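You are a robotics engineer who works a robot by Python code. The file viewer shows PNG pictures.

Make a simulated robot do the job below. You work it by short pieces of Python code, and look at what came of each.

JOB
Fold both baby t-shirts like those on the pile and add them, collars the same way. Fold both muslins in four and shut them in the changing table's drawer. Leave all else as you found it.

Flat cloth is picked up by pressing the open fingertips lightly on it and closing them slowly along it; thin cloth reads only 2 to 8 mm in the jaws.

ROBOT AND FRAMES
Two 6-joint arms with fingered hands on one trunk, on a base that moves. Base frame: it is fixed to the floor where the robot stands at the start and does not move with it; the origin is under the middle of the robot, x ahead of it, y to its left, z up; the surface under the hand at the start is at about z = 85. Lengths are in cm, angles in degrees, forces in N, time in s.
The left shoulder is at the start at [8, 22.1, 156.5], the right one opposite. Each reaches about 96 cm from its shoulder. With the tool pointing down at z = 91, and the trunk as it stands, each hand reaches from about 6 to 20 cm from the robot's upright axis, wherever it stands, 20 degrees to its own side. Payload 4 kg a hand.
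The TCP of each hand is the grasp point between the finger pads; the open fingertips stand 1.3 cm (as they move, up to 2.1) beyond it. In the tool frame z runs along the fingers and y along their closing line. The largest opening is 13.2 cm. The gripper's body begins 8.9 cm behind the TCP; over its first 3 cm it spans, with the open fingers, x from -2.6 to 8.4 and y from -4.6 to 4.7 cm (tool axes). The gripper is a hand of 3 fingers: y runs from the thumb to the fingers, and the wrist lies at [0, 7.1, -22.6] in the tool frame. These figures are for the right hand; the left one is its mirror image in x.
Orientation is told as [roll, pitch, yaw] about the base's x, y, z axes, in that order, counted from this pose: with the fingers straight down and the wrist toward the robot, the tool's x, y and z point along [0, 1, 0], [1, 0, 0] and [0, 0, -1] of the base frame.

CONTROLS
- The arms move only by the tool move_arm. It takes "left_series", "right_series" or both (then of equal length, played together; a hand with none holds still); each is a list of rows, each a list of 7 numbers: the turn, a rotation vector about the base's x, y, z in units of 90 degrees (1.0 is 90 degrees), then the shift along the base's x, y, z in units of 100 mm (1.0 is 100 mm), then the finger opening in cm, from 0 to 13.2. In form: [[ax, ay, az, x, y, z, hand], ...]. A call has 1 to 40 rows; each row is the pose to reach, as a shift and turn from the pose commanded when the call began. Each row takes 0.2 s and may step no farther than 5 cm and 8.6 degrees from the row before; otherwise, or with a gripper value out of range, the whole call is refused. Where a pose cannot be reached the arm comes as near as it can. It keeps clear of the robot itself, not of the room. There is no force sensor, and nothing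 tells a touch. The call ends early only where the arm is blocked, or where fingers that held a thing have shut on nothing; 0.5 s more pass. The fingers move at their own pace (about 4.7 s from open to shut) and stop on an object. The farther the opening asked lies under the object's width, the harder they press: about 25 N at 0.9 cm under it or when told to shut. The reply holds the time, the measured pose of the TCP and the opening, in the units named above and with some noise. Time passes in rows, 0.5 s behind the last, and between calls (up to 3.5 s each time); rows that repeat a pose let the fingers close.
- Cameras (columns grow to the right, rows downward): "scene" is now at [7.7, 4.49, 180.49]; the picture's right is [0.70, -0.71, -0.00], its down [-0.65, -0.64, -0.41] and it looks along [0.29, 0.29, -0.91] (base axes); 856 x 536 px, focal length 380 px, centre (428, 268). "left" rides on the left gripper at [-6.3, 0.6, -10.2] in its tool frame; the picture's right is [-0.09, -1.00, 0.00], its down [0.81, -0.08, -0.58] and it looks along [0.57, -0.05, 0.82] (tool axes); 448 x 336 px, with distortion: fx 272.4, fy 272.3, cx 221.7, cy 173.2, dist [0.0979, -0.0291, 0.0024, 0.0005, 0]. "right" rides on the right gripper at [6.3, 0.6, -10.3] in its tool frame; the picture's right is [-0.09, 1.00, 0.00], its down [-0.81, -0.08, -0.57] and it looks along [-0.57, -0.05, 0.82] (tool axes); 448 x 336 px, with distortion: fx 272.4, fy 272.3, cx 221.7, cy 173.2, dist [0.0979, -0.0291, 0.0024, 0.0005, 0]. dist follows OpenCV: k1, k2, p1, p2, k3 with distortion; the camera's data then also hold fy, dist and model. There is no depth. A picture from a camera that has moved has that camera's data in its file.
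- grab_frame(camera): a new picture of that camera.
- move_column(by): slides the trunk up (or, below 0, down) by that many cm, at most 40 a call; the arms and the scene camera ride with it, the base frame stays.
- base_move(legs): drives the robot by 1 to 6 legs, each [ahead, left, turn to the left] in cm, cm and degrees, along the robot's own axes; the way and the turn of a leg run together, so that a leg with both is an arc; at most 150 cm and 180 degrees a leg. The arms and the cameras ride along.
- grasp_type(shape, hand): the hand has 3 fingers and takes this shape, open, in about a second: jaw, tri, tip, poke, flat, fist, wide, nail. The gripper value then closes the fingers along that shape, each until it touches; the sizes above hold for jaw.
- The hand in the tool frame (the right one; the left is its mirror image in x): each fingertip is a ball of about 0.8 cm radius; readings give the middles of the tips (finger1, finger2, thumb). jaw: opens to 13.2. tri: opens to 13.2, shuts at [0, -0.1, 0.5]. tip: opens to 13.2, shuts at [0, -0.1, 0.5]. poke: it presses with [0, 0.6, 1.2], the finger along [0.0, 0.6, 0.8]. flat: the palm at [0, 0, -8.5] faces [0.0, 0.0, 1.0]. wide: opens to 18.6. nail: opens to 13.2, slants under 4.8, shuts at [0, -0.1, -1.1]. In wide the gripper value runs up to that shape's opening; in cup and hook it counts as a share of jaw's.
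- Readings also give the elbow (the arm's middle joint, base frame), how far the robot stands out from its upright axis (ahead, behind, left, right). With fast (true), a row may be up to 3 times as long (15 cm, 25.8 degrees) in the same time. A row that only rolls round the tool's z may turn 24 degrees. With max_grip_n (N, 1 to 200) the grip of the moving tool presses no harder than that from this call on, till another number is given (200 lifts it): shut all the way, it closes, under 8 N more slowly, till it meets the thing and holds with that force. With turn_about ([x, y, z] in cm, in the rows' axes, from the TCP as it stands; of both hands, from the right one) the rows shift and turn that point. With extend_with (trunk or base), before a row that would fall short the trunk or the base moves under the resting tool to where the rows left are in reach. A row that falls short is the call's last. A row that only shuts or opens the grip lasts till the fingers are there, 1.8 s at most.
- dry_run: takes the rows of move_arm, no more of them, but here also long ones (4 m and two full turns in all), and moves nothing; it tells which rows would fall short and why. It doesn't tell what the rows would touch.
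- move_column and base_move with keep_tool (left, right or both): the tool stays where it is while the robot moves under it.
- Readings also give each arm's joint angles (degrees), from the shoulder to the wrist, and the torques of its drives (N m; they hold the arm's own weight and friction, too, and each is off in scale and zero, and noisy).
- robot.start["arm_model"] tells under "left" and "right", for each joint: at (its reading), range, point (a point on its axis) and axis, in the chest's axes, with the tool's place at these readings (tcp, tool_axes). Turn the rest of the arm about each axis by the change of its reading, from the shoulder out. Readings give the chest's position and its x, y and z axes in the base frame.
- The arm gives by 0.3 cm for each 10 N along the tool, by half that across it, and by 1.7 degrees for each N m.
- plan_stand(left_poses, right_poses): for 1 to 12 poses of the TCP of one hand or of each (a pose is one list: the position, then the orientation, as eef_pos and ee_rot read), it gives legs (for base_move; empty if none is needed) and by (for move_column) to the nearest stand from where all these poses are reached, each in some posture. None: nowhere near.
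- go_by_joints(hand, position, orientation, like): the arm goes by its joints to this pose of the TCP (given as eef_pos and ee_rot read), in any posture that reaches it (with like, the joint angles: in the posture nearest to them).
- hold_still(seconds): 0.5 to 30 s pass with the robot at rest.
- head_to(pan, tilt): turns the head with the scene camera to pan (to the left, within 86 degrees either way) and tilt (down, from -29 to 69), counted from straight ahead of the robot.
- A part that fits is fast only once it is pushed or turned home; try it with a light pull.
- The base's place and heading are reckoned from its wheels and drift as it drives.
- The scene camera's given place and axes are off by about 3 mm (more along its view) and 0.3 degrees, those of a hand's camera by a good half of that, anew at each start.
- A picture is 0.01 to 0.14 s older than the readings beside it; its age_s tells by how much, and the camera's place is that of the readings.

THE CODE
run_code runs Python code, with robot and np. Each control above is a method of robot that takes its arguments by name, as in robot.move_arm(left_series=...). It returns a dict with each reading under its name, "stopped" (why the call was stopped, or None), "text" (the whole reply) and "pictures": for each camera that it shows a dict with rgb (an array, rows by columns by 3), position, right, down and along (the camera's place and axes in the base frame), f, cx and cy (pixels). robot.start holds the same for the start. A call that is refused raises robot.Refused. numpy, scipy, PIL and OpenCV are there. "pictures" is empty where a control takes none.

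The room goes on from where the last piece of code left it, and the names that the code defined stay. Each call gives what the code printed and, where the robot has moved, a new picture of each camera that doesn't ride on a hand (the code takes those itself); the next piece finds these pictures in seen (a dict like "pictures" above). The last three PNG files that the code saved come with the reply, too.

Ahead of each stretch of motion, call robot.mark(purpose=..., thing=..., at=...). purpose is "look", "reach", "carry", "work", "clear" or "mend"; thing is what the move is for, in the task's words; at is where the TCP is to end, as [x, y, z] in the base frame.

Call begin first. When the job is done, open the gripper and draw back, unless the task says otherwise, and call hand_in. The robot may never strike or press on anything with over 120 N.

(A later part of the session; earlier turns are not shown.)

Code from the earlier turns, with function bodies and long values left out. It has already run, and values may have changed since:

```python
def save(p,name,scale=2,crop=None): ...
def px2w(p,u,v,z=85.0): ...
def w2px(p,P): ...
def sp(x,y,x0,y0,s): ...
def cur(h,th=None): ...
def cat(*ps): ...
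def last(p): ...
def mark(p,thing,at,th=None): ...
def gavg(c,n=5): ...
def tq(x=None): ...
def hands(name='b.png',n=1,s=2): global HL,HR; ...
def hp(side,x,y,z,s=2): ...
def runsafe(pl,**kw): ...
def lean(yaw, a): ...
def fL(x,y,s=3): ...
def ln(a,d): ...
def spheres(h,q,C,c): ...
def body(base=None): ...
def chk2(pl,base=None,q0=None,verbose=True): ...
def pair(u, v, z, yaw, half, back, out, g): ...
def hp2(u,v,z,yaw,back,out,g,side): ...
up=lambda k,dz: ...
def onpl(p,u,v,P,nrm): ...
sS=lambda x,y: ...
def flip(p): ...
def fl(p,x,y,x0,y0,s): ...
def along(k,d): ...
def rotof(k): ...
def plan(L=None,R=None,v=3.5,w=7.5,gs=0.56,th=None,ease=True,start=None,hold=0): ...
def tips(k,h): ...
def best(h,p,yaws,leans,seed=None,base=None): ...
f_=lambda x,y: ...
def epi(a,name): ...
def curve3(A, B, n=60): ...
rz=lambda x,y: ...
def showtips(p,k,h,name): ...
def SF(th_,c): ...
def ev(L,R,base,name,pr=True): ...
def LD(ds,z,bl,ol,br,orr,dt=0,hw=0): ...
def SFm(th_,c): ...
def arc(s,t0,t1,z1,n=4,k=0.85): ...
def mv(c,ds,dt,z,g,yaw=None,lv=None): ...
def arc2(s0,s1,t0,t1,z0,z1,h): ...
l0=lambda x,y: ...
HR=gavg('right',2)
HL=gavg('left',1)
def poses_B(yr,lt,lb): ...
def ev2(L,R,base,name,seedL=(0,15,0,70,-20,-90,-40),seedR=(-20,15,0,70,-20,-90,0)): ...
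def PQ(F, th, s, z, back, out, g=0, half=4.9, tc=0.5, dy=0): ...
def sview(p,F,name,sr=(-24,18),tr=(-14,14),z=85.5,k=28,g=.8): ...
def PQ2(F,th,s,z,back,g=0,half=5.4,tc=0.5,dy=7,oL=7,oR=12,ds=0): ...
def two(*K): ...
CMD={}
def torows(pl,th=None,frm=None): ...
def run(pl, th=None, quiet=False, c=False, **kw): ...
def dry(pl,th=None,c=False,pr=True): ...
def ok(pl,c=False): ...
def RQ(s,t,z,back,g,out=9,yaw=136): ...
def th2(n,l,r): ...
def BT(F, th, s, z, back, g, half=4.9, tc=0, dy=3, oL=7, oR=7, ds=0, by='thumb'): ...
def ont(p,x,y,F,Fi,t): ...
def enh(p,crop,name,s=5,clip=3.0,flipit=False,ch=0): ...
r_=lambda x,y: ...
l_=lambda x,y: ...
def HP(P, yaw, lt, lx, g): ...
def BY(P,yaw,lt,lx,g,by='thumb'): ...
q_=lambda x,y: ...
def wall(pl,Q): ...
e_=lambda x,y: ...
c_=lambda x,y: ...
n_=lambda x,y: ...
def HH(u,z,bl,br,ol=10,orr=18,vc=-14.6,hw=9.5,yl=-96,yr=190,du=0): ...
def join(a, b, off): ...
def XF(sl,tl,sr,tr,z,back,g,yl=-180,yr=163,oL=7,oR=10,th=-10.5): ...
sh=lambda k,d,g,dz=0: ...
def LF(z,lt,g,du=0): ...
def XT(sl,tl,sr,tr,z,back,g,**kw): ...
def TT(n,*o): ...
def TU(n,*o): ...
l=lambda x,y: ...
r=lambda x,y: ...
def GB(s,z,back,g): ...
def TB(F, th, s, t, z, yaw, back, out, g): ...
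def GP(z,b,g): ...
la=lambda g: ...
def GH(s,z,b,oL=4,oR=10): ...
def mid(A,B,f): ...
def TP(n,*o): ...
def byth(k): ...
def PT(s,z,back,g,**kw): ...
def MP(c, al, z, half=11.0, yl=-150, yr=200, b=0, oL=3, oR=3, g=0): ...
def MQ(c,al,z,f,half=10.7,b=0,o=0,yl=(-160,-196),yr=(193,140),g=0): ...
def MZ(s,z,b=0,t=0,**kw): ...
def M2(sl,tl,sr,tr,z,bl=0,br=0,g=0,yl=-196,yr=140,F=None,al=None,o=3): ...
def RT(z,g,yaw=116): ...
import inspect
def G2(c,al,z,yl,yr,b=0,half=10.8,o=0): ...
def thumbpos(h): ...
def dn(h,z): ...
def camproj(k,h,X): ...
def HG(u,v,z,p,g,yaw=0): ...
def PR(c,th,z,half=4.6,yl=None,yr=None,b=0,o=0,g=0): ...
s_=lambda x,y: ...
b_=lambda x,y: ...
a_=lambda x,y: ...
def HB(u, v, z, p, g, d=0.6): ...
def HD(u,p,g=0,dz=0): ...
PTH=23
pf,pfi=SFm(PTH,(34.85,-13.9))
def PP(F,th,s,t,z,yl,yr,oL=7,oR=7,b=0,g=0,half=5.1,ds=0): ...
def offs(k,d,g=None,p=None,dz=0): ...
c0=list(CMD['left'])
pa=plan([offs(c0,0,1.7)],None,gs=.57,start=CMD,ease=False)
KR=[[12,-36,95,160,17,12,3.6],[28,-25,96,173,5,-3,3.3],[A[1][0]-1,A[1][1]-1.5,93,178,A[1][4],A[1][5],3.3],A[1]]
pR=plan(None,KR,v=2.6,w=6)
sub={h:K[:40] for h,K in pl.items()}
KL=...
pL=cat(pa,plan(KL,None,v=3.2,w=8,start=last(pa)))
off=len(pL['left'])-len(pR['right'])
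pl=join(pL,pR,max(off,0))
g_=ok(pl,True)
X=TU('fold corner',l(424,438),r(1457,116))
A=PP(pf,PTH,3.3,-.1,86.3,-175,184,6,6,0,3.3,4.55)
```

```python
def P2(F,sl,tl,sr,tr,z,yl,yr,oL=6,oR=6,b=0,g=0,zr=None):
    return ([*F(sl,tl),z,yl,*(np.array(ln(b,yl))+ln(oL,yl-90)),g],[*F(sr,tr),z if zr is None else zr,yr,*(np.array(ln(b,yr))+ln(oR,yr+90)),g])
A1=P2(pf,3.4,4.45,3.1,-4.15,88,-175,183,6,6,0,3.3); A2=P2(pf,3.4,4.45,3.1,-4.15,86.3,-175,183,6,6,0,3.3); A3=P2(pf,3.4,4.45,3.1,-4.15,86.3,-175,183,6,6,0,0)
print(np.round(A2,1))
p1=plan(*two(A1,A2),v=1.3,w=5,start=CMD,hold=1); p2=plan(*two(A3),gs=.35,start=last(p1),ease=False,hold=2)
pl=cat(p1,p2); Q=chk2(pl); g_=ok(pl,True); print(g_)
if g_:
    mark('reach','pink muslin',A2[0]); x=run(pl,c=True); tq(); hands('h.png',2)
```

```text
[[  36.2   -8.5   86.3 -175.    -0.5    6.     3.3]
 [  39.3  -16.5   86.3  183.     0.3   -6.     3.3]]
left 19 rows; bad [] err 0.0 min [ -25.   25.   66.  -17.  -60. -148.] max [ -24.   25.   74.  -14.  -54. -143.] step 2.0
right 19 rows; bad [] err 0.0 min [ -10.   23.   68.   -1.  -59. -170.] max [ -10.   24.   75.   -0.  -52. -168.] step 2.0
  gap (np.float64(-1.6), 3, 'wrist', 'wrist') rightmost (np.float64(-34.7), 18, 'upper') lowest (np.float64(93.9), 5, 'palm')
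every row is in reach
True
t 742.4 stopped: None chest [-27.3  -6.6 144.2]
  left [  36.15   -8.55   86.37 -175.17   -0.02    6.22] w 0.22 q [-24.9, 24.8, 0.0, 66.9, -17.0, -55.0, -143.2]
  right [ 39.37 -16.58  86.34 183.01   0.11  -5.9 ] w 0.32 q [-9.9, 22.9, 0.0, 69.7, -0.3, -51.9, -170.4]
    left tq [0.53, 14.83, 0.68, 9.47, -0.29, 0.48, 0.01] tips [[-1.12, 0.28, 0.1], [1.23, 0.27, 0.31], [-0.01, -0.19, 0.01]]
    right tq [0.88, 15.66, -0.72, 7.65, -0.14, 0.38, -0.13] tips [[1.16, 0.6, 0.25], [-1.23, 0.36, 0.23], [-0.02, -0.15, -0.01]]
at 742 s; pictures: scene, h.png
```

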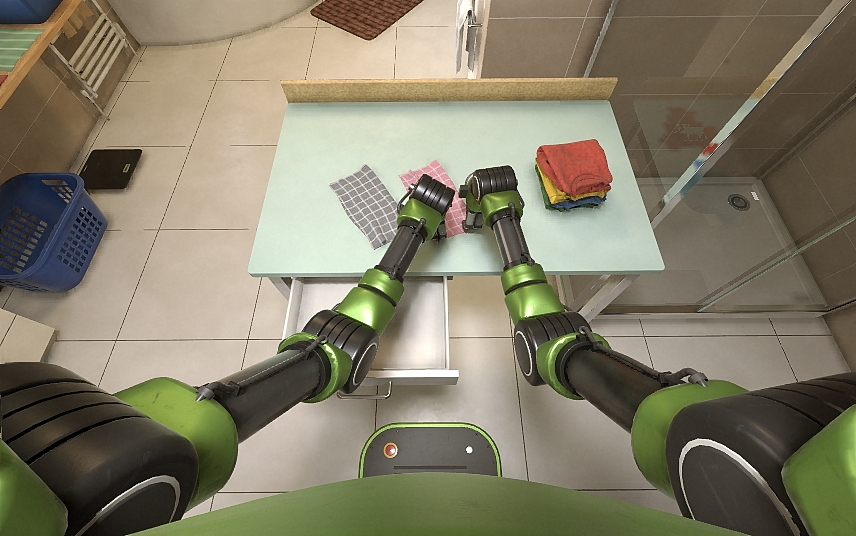

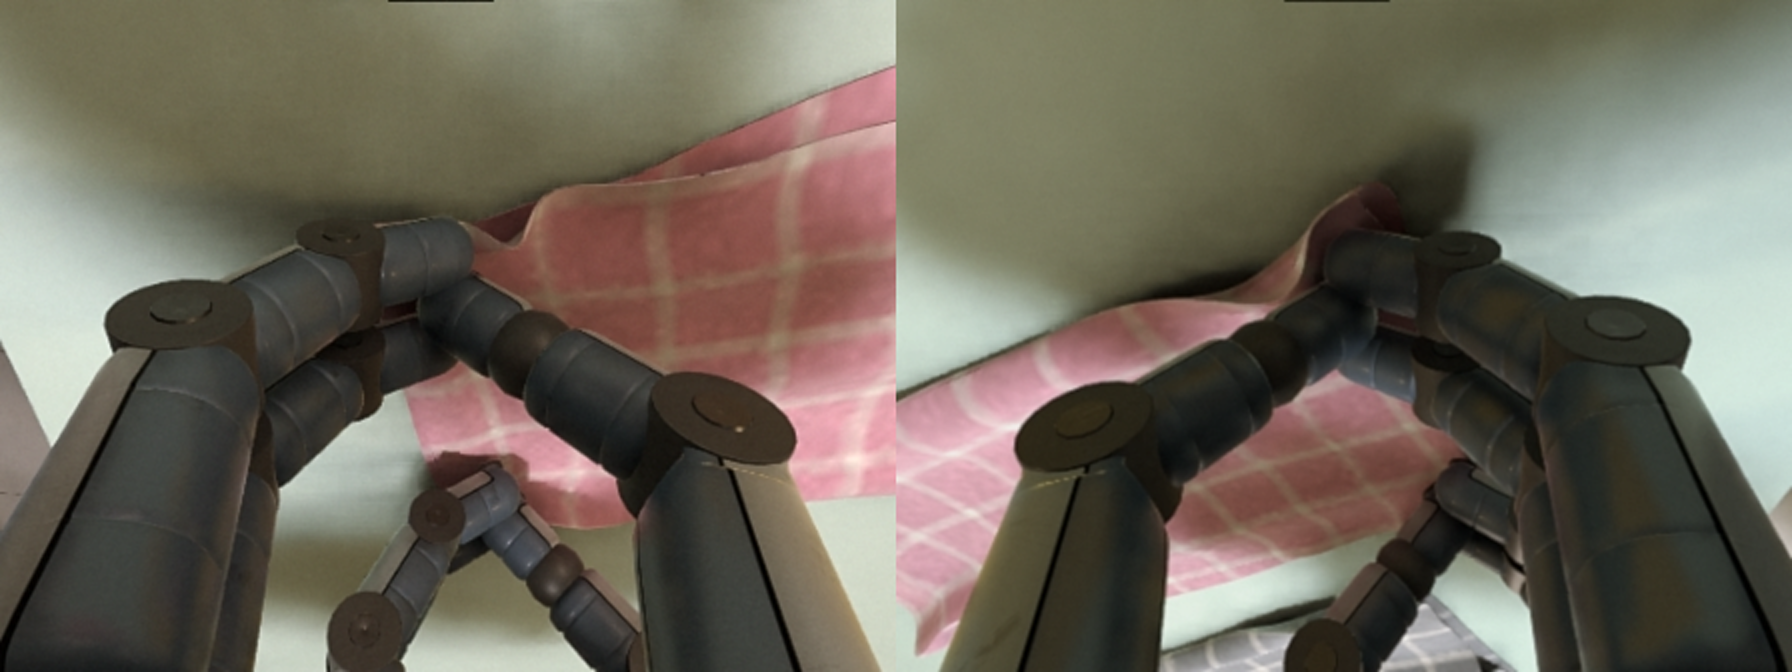

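```python
save(HL,'a.png',5,(150,70,330,290)); 
K=[P2(pf,3.8,4.45,3.5,-4.15,89.3,-175,183,6,6,0,0)]
pl=plan(*two(*K),v=.9,start=CMD); mark('work','pink muslin',K[-1][0]); x=run(pl,c=True); tq(); hands('h.png',2)
p=gavg('scene',2); save(p,'s.png',8,(380,150,520,260))
```

```text
STOPPED stopped in row 5 (right hand): the held thing left the tool; the commanded pose is now the measured one
t 743.8 stopped: stopped in row 5 (right hand): the held thing left the tool; the commanded pose is now the measured one chest [-27.2  -6.6 144.2]
  left [  36.54   -8.43   89.31 -175.17   -0.03    6.32] w 0.0 q [-24.7, 25.0, 0.0, 71.6, -15.9, -59.5, -145.1]
  right [ 39.8  -16.42  89.21 183.01   0.12  -6.  ] w 0.0 q [-10.0, 23.4, 0.0, 73.7, -0.3, -56.5, -170.4]
    left tq [0.54, 15.9, 0.76, 10.25, -0.16, 0.46, 0.08] tips [[-1.21, 0.42, 0.54], [1.22, 0.28, 0.49], [-0.03, -0.36, 0.37]]
    right tq [-0.39, 16.19, -0.71, 8.87, -0.02, 0.42, 0.05] tips [[1.18, 0.38, 0.65], [-1.18, 0.48, 0.63], [-0.04, -0.58, 0.45]]
at 745 s; pictures: scene, a.png, h.png, s.png
```

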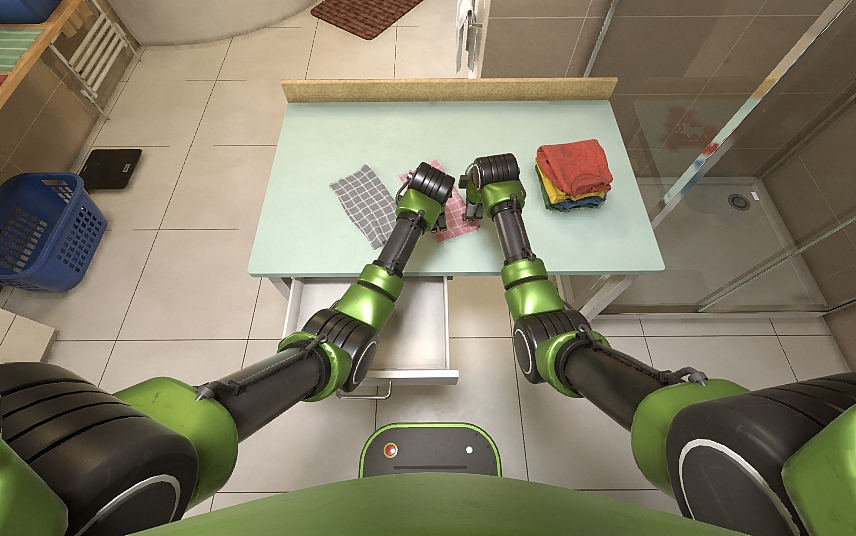

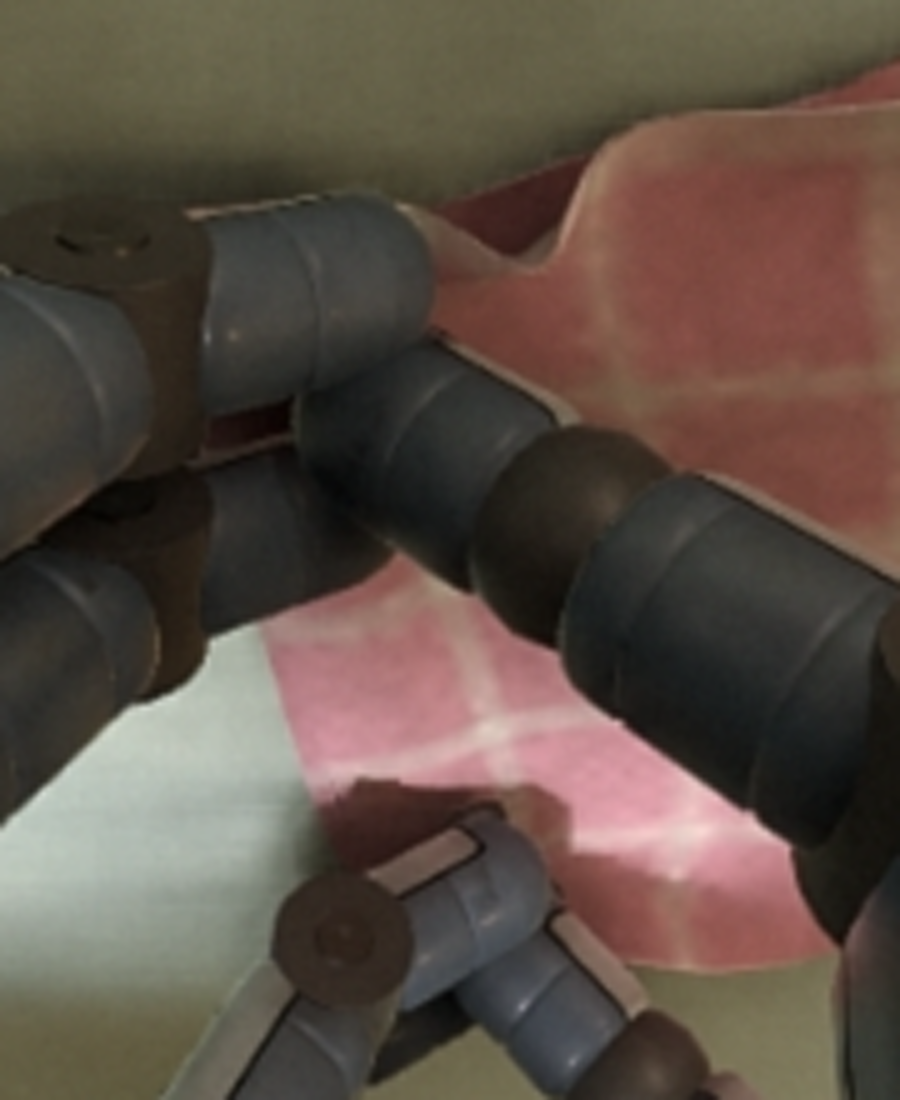

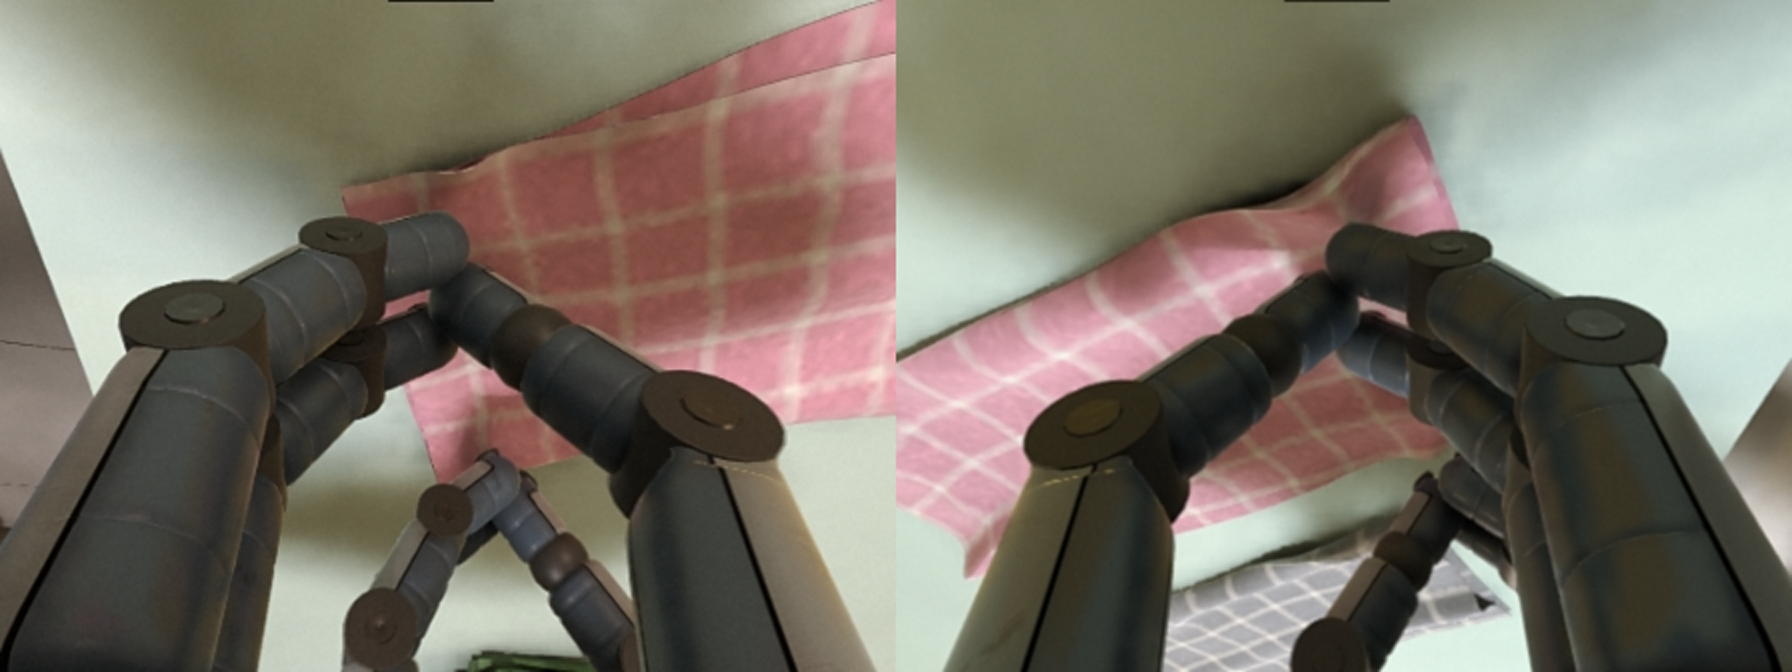

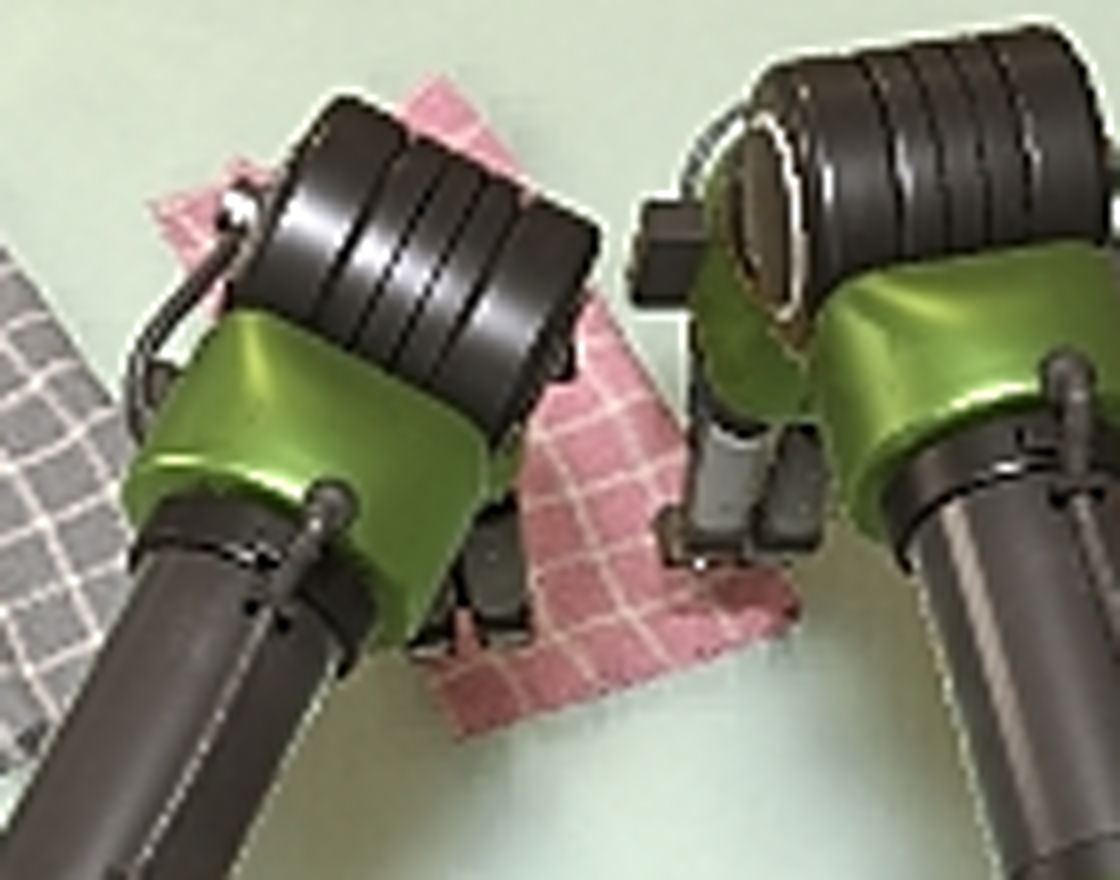

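```python
for h in('left','right'): CMD[h]=np.array(cur(h)); CMD[h][6]=0
X=TU('fold corner',l(440,482),r(1412,116)); print(pfi(X))
for n,o,z in(('open corner',('l',343,188),85.4),('edge a',('l',408,395),85.5),('line1',('l',418,175),85.4),('line2',('l',497,153),85.6),('line3',('l',600,128),85.5),('fold side',('r',1160,228),85.8),('fold side2',('r',1290,198),85.6),('edge R',('r',1457,222),85.5),('far fold corner',('r',968,577),85.5)):
    a=hp(*o,z); print(n,a,pfi(a))
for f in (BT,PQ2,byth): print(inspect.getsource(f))
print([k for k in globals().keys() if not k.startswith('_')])
```

```text
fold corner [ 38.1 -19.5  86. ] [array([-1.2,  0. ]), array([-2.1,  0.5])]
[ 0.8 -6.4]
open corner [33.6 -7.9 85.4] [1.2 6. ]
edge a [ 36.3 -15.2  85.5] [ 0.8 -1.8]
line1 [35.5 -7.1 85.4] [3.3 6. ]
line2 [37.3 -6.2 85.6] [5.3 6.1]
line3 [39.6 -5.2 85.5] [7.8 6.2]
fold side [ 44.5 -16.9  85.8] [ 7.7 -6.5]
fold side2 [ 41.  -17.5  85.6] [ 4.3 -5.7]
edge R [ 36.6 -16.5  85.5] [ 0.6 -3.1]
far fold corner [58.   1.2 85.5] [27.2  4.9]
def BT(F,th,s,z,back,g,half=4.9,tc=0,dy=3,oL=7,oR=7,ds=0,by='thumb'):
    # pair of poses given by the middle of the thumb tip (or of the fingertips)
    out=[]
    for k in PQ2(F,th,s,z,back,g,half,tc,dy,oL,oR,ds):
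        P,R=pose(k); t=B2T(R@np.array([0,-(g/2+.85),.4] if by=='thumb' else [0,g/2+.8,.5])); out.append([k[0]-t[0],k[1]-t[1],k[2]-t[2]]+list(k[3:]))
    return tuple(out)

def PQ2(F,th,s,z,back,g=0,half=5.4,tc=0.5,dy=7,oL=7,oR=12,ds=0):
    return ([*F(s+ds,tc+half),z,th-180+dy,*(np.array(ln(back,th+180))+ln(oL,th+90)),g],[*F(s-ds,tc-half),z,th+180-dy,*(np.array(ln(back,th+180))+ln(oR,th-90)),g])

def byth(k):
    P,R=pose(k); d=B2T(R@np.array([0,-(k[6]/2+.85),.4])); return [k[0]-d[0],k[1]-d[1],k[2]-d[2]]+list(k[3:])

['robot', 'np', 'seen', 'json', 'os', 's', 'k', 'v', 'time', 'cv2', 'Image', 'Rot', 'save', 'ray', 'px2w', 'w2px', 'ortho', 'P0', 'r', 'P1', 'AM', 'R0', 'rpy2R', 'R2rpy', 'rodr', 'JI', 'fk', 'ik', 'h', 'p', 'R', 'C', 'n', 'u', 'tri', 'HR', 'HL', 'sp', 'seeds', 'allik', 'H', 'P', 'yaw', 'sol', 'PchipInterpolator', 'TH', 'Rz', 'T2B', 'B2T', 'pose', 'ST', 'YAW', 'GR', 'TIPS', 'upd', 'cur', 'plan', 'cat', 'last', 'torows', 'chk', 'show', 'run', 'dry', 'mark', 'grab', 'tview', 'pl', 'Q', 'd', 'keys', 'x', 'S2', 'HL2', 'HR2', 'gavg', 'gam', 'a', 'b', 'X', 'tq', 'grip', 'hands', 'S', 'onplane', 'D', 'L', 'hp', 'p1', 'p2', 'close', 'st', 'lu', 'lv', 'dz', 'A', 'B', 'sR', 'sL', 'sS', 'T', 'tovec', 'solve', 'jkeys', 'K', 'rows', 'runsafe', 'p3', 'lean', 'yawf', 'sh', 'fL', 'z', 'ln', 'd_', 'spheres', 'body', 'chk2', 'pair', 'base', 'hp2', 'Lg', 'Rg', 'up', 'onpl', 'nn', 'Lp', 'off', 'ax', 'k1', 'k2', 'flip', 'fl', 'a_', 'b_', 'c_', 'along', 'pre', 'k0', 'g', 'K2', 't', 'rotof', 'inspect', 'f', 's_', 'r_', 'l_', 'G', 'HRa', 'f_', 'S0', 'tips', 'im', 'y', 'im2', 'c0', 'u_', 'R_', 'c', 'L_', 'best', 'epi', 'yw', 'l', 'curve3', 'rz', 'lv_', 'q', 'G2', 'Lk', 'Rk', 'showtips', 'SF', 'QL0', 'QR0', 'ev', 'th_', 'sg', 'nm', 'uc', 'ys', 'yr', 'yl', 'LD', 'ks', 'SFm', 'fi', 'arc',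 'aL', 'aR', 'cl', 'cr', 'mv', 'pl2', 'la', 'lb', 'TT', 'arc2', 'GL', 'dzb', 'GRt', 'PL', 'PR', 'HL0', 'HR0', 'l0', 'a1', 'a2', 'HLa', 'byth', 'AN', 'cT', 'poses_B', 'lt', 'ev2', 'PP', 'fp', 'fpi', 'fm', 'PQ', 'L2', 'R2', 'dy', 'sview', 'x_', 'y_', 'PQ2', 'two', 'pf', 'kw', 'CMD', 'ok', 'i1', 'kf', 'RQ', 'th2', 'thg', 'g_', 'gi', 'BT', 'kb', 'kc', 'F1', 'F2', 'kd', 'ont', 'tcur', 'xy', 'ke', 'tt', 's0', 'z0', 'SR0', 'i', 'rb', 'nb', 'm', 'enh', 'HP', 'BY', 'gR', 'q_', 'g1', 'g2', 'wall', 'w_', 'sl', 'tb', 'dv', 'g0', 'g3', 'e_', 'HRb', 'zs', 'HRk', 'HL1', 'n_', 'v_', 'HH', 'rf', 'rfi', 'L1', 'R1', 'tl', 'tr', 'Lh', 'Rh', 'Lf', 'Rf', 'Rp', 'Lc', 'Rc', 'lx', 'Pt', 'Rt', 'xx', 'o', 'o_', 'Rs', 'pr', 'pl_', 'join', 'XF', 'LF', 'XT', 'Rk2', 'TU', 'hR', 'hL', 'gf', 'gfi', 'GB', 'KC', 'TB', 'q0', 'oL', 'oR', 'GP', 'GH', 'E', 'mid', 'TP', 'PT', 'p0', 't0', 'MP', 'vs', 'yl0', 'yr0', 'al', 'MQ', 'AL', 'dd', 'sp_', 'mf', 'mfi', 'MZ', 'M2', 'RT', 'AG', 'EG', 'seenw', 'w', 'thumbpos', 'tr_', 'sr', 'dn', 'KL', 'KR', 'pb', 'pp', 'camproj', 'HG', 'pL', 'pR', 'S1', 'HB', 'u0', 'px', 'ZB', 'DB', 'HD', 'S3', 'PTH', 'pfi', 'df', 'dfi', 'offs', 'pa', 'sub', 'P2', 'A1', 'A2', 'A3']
at 745 s; pictures: none, as the robot has not moved
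```

```python
def PK(z,g,ds=0): return P2(pf,5.4+ds,4.15,5.1+ds,-4.25,z,-171,184,7,6.5,-1.5,g)
for k,h in zip(PK(86.2,5.2),('left','right')): print(h,[(pfi(t).tolist(),float(t[2])) for t in tips(k,h)])
p1=plan(*two(PK(89,4.0),PK(87.8,5.2),PK(86.22,5.2)),v=1.0,w=5,start=CMD,hold=1); p2=plan(*two(PK(86.22,3.0)),gs=.3,start=last(p1),ease=False)
pl=cat(p1,p2); Q=chk2(pl); g_=ok(pl,True); print(g_)
if g_:
    mark('mend','pink muslin',PK(86.2,3)[0]); x=run(pl,c=True); tq(); hands('h.png',2)
```

```text
left [([1.8, 3.8], 85.9), ([2.3, 6.1], 85.6), ([8.7, 3.3], 85.7)]
right [([1.5, -4.2], 85.7), ([2.3, -1.9], 85.9), ([8.3, -5.3], 85.7)]
left 22 rows; bad [] err 0.0 min [ -24.   26.   60.  -18.  -59. -145.] max [ -23.   29.   70.  -16.  -54. -140.] step 2.0
right 22 rows; bad [] err 0.0 min [ -10.   24.   61.   -0.  -56. -172.] max [ -10.   28.   72.    1.  -50. -170.] step 2.0
  gap (np.float64(-1.6), 0, 'wrist', 'wrist') rightmost (np.float64(-34.7), 21, 'upper') lowest (np.float64(93.8), 12, 'palm')
every row is in reach
True
t 754.0 stopped: None chest [-27.3  -6.6 144.2]
  left [  38.19   -7.99   86.35 -171.02    0.32    6.93] w 2.12 q [-23.7, 28.5, 0.0, 61.2, -18.3, -54.4, -139.3]
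  right [ 41.2  -15.85  86.39 183.9    2.15  -6.47] w 1.87 q [-9.8, 27.8, 0.0, 62.4, 1.4, -51.3, -171.8]
    left tq [0.73, 14.82, 0.35, 9.11, -0.37, 0.45, 0.03] tips [[-1.24, 1.42, 0.28], [1.25, 1.53, 0.36], [0.01, -1.46, 0.15]]
    right tq [-0.46, 16.31, 0.25, 7.08, -0.02, 0.37, -0.01] tips [[1.17, 1.24, 0.25], [-1.14, 1.4, 0.44], [0.02, -1.3, 0.17]]
at 755 s; pictures: scene, h.png
```

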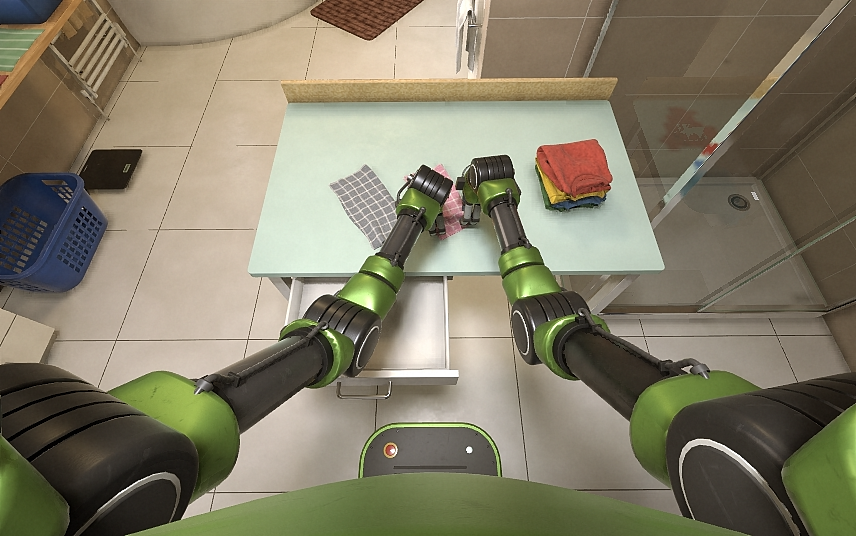

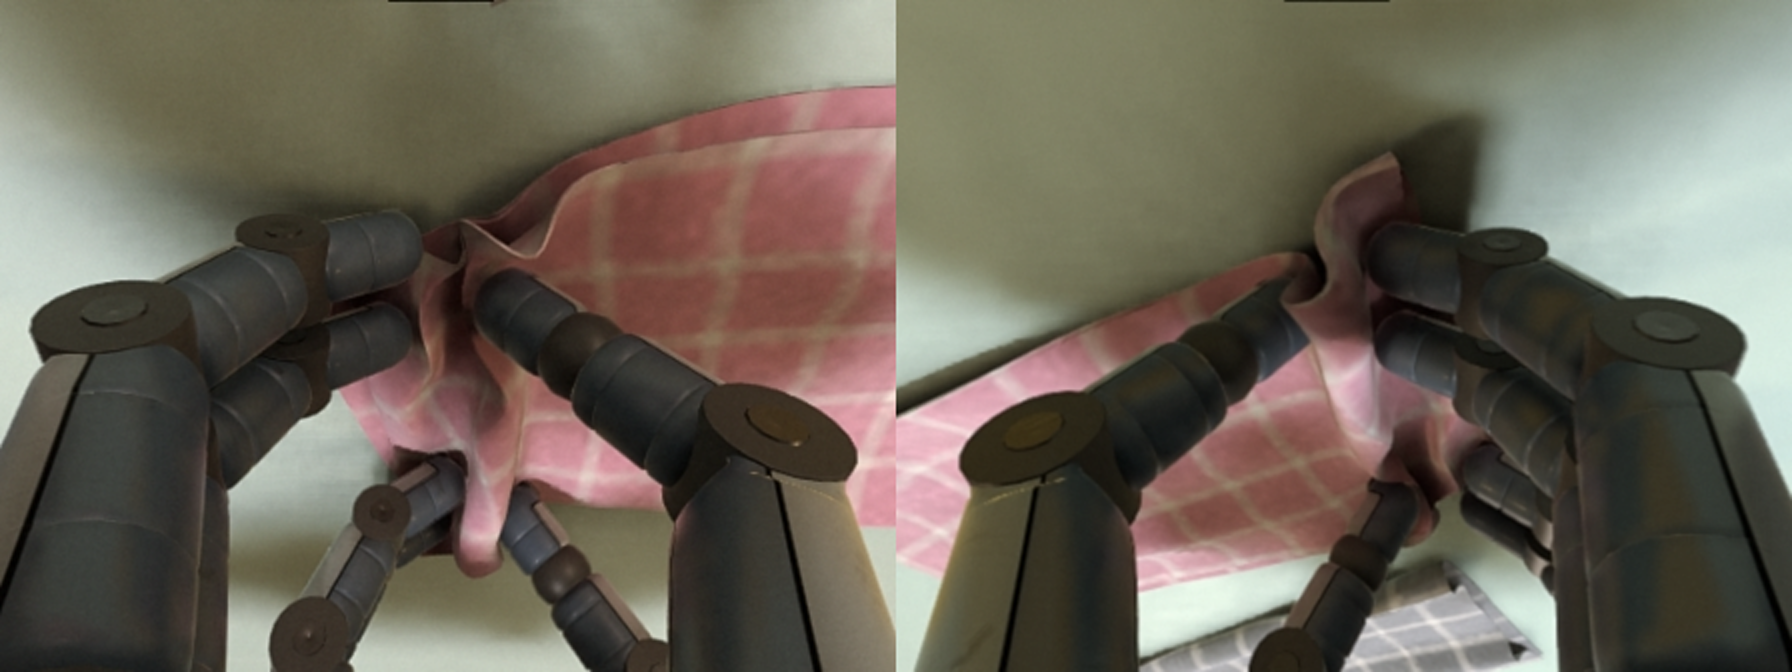

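```python
st=dict(CMD); st={h:np.r_[CMD[h][:6],2.0] for h in CMD}
p2=plan(*two(PK(86.25,0)),gs=.35,start=st,ease=False,hold=1)
x=run(p2,c=True); tq(); hands('h.png',2); save(HL,'a.png',5,(150,60,330,300))
```

```text
t 756.4 stopped: None chest [-27.3  -6.6 144.2]
  left [  38.19   -7.99   86.36 -171.02    0.32    6.93] w 0.83 q [-23.7, 28.4, 0.0, 61.3, -18.3, -54.4, -139.3]
  right [ 41.18 -15.78  86.38 183.9    2.15  -6.47] w 0.86 q [-9.8, 27.8, 0.0, 62.4, 1.4, -51.3, -171.8]
    left tq [1.52, 14.51, 0.59, 8.7, -0.44, 0.13, 0.0] tips [[-1.17, 0.79, 0.39], [1.22, 0.73, 0.28], [-0.02, -0.66, 0.11]]
    right tq [0.82, 15.71, -0.2, 7.39, -0.29, 0.52, -0.14] tips [[1.17, 0.78, 0.25], [-1.21, 0.7, 0.32], [0.02, -0.7, 0.1]]
at 756 s; pictures: scene, h.png, a.png
```

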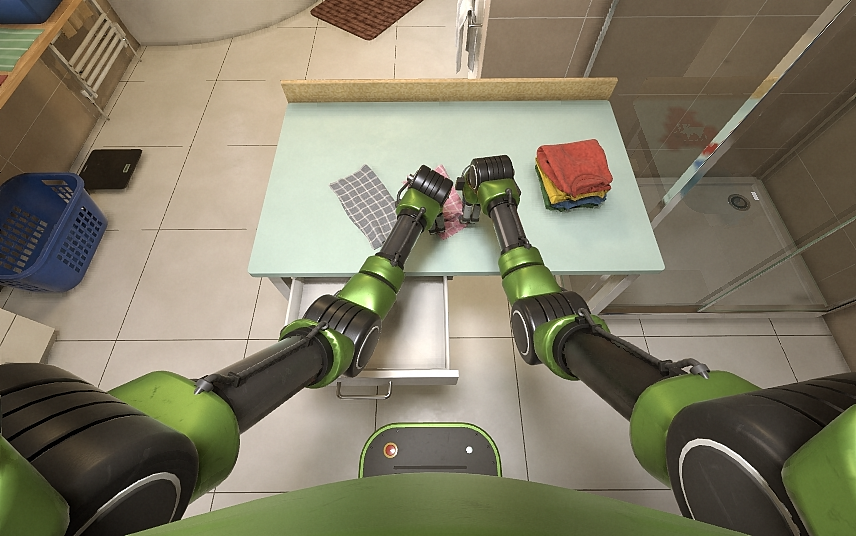

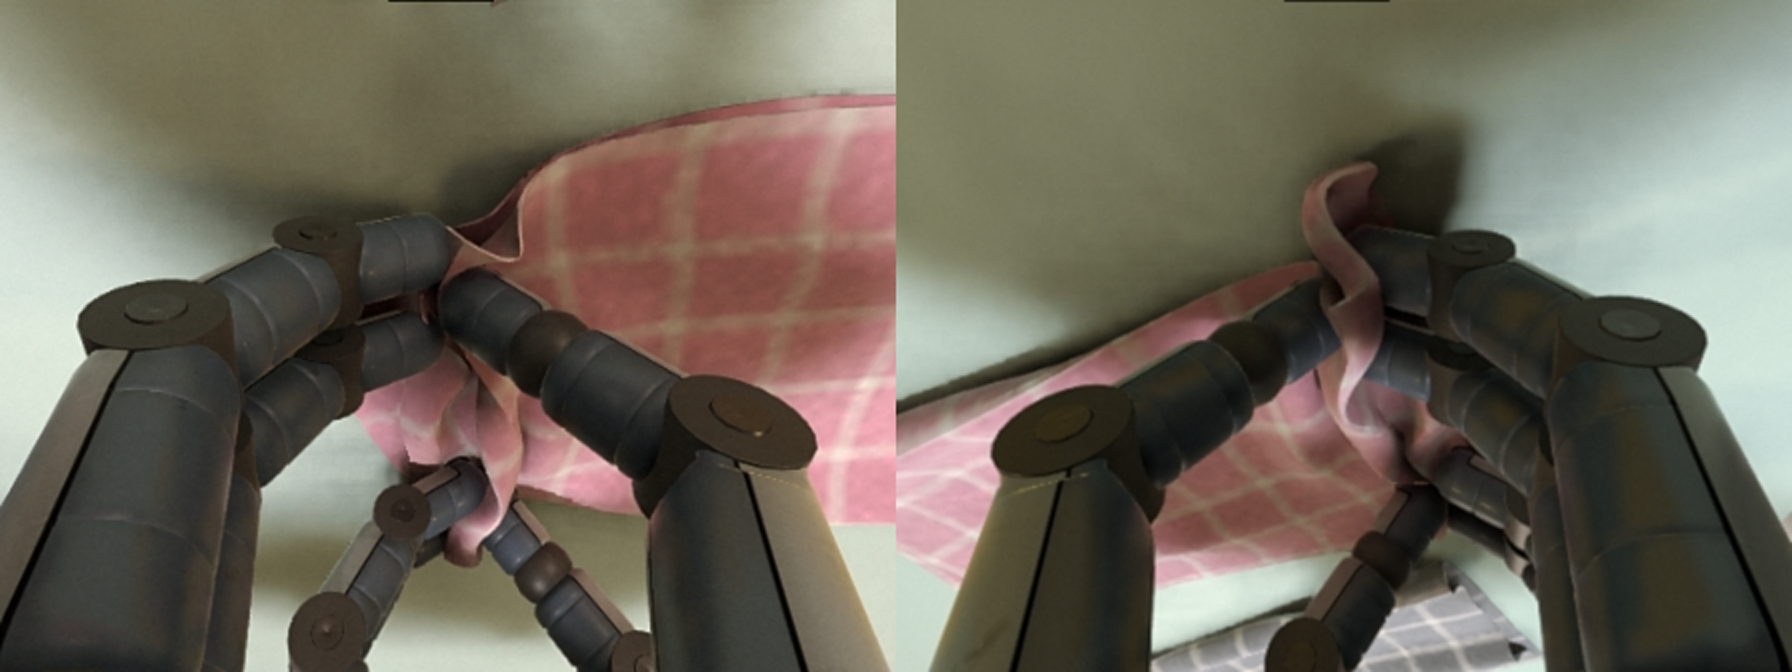

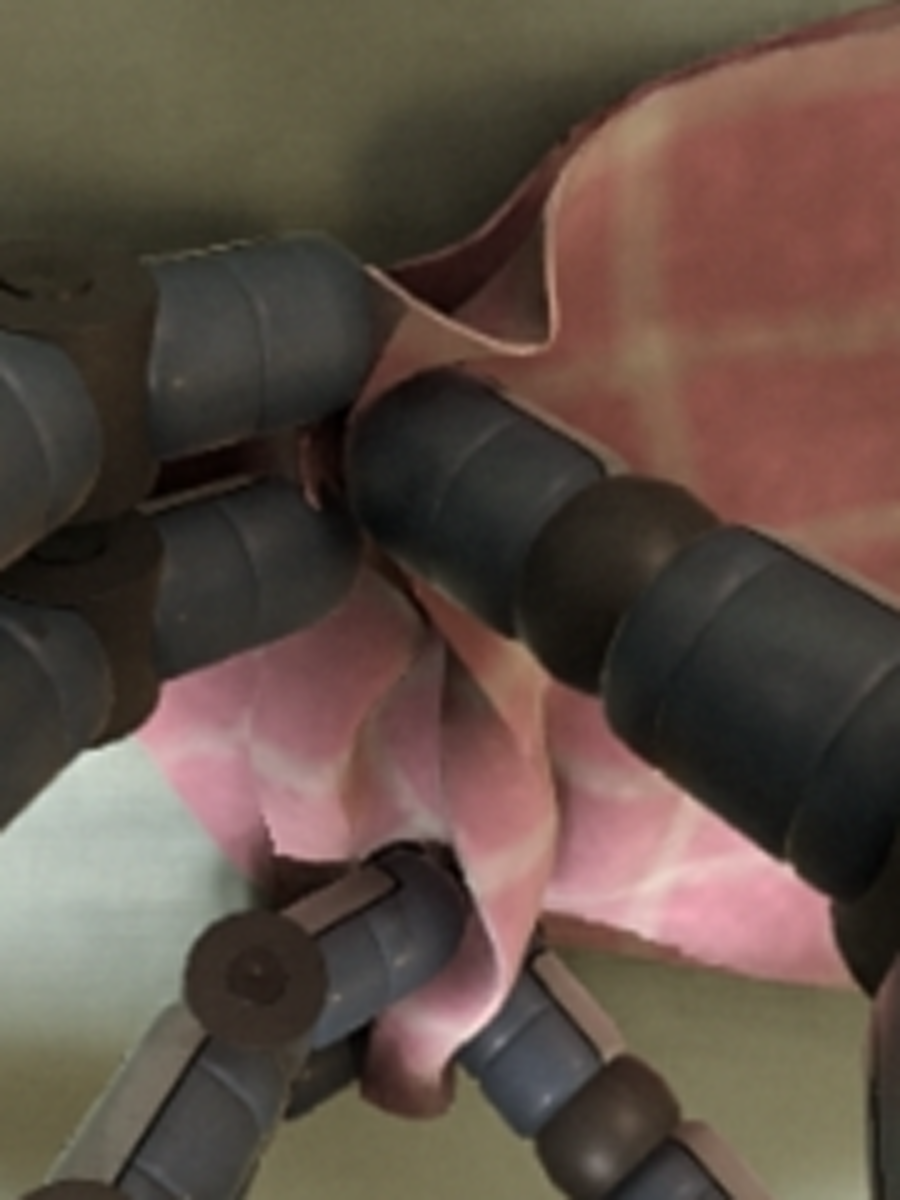

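```python
K=[P2(pf,5.6,4.15,5.3,-4.25,89,-171,183,7,6.5,-1,0),P2(pf,5.7,4.2,5.4,-4.25,93.5,-171,182,7,6.5,0,0)]
pl=plan(*two(*K),v=1.4,start=CMD); mark('work','pink muslin',K[-1][0]); x=run(pl,c=True); hands('h.png',2)
p=gavg('scene',3); save(p,'s.png',8,(380,150,520,260))
```

```text
t 758.7 stopped: None chest [-27.2  -6.6 144.2]
  left [  38.46   -7.8    93.5  -171.11   -1.2     7.  ] w 0.32 q [-23.7, 27.4, 0.0, 74.5, -16.9, -64.6, -143.2]
  right [ 41.47 -15.67  93.49 181.99   0.43  -6.59] w 0.79 q [-10.3, 27.0, 0.0, 75.3, -0.6, -61.9, -168.8]
at 759 s; pictures: scene, h.png, s.png
```

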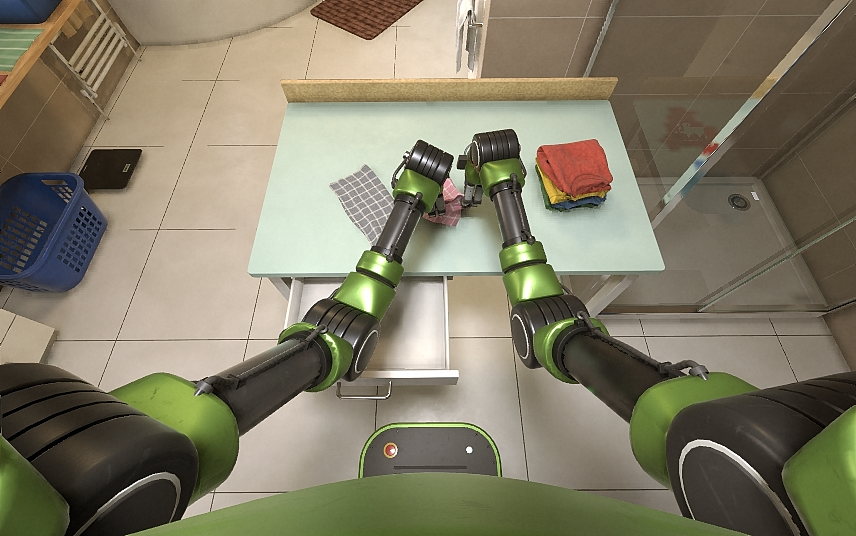

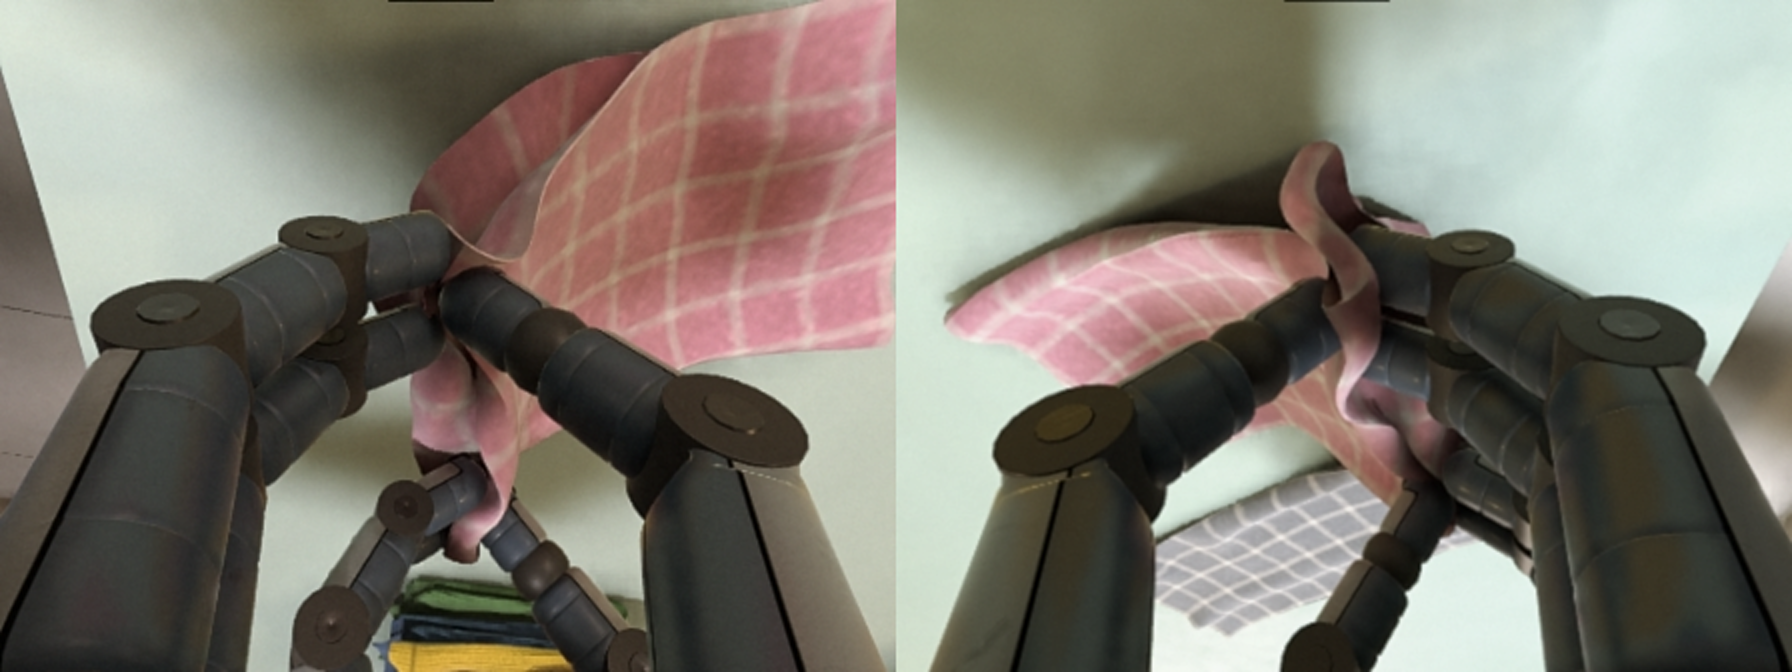

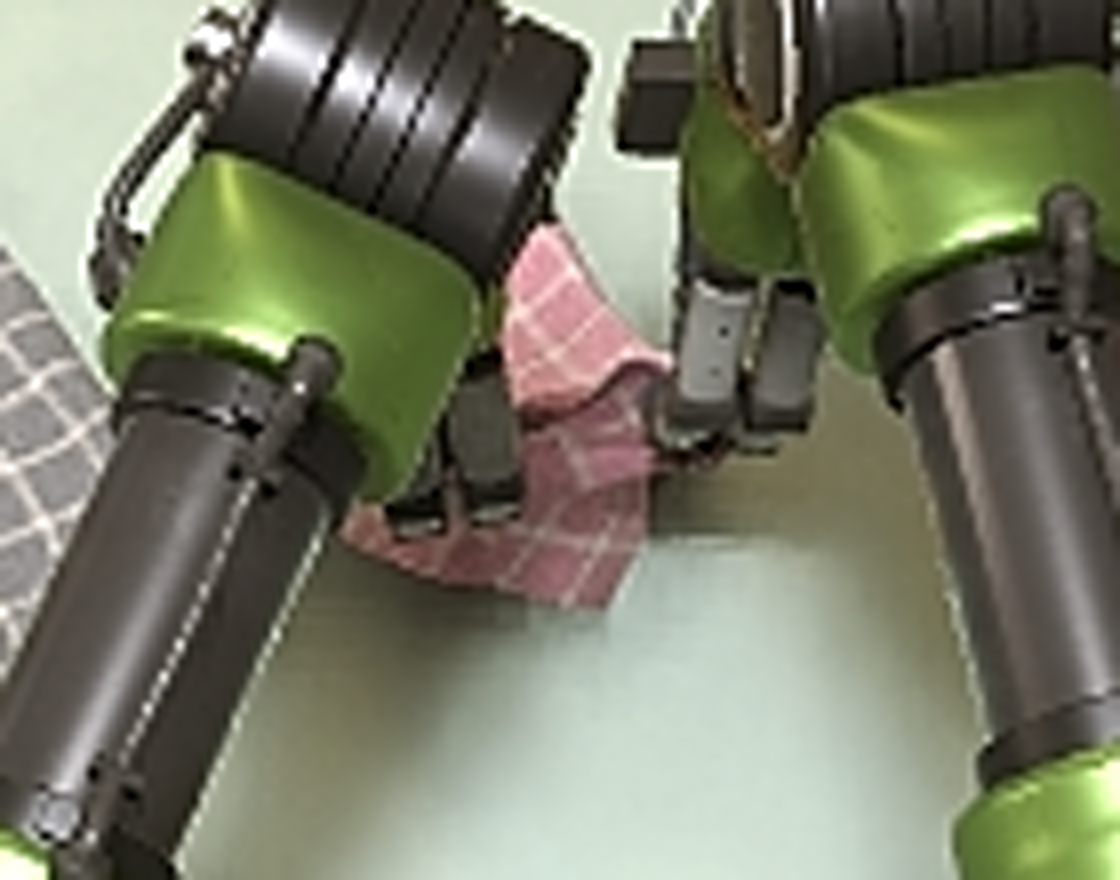

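```python
S4=p; s_=lambda x,y:(S4,*sp(x,y,380,150,8))
save(HL,'a.png',6,(150,10,330,200)); save(HR,'b.png',6,(150,50,330,240))
for z in(85.2,86,87): a=px2w(S4,*sp(608,607,380,150,8),z); print(z,a.round(1),pfi(a), w2px(HL,a).round(0),w2px(HR,a).round(0))
for n,o,z in(('far fold',('r',945,320),85.5),('far fold L',('l',888,345),85.5),('low side',('l',640,52),85.3)):
    a=hp(*o,z); print(n,a,pfi(a))
```

```text
85.2 [ 38.9 -13.5  85.2] [ 3.9 -1.2] [211. 147.] [258. 107.]
86 [ 38.4 -13.4  86. ] [ 3.4 -0.9] [205. 151.] [267. 113.]
87 [ 37.7 -13.3  87. ] [ 2.8 -0.6] [195. 156.] [279. 121.]
far fold [ 57.1 -10.2  85.5] [21.9 -5.3]
far fold L [ 57.8 -11.1  85.5] [22.2 -6.4]
low side [43.  -3.5 85.3] [11.6  6.4]
at 759 s; pictures: a.png, b.png
```

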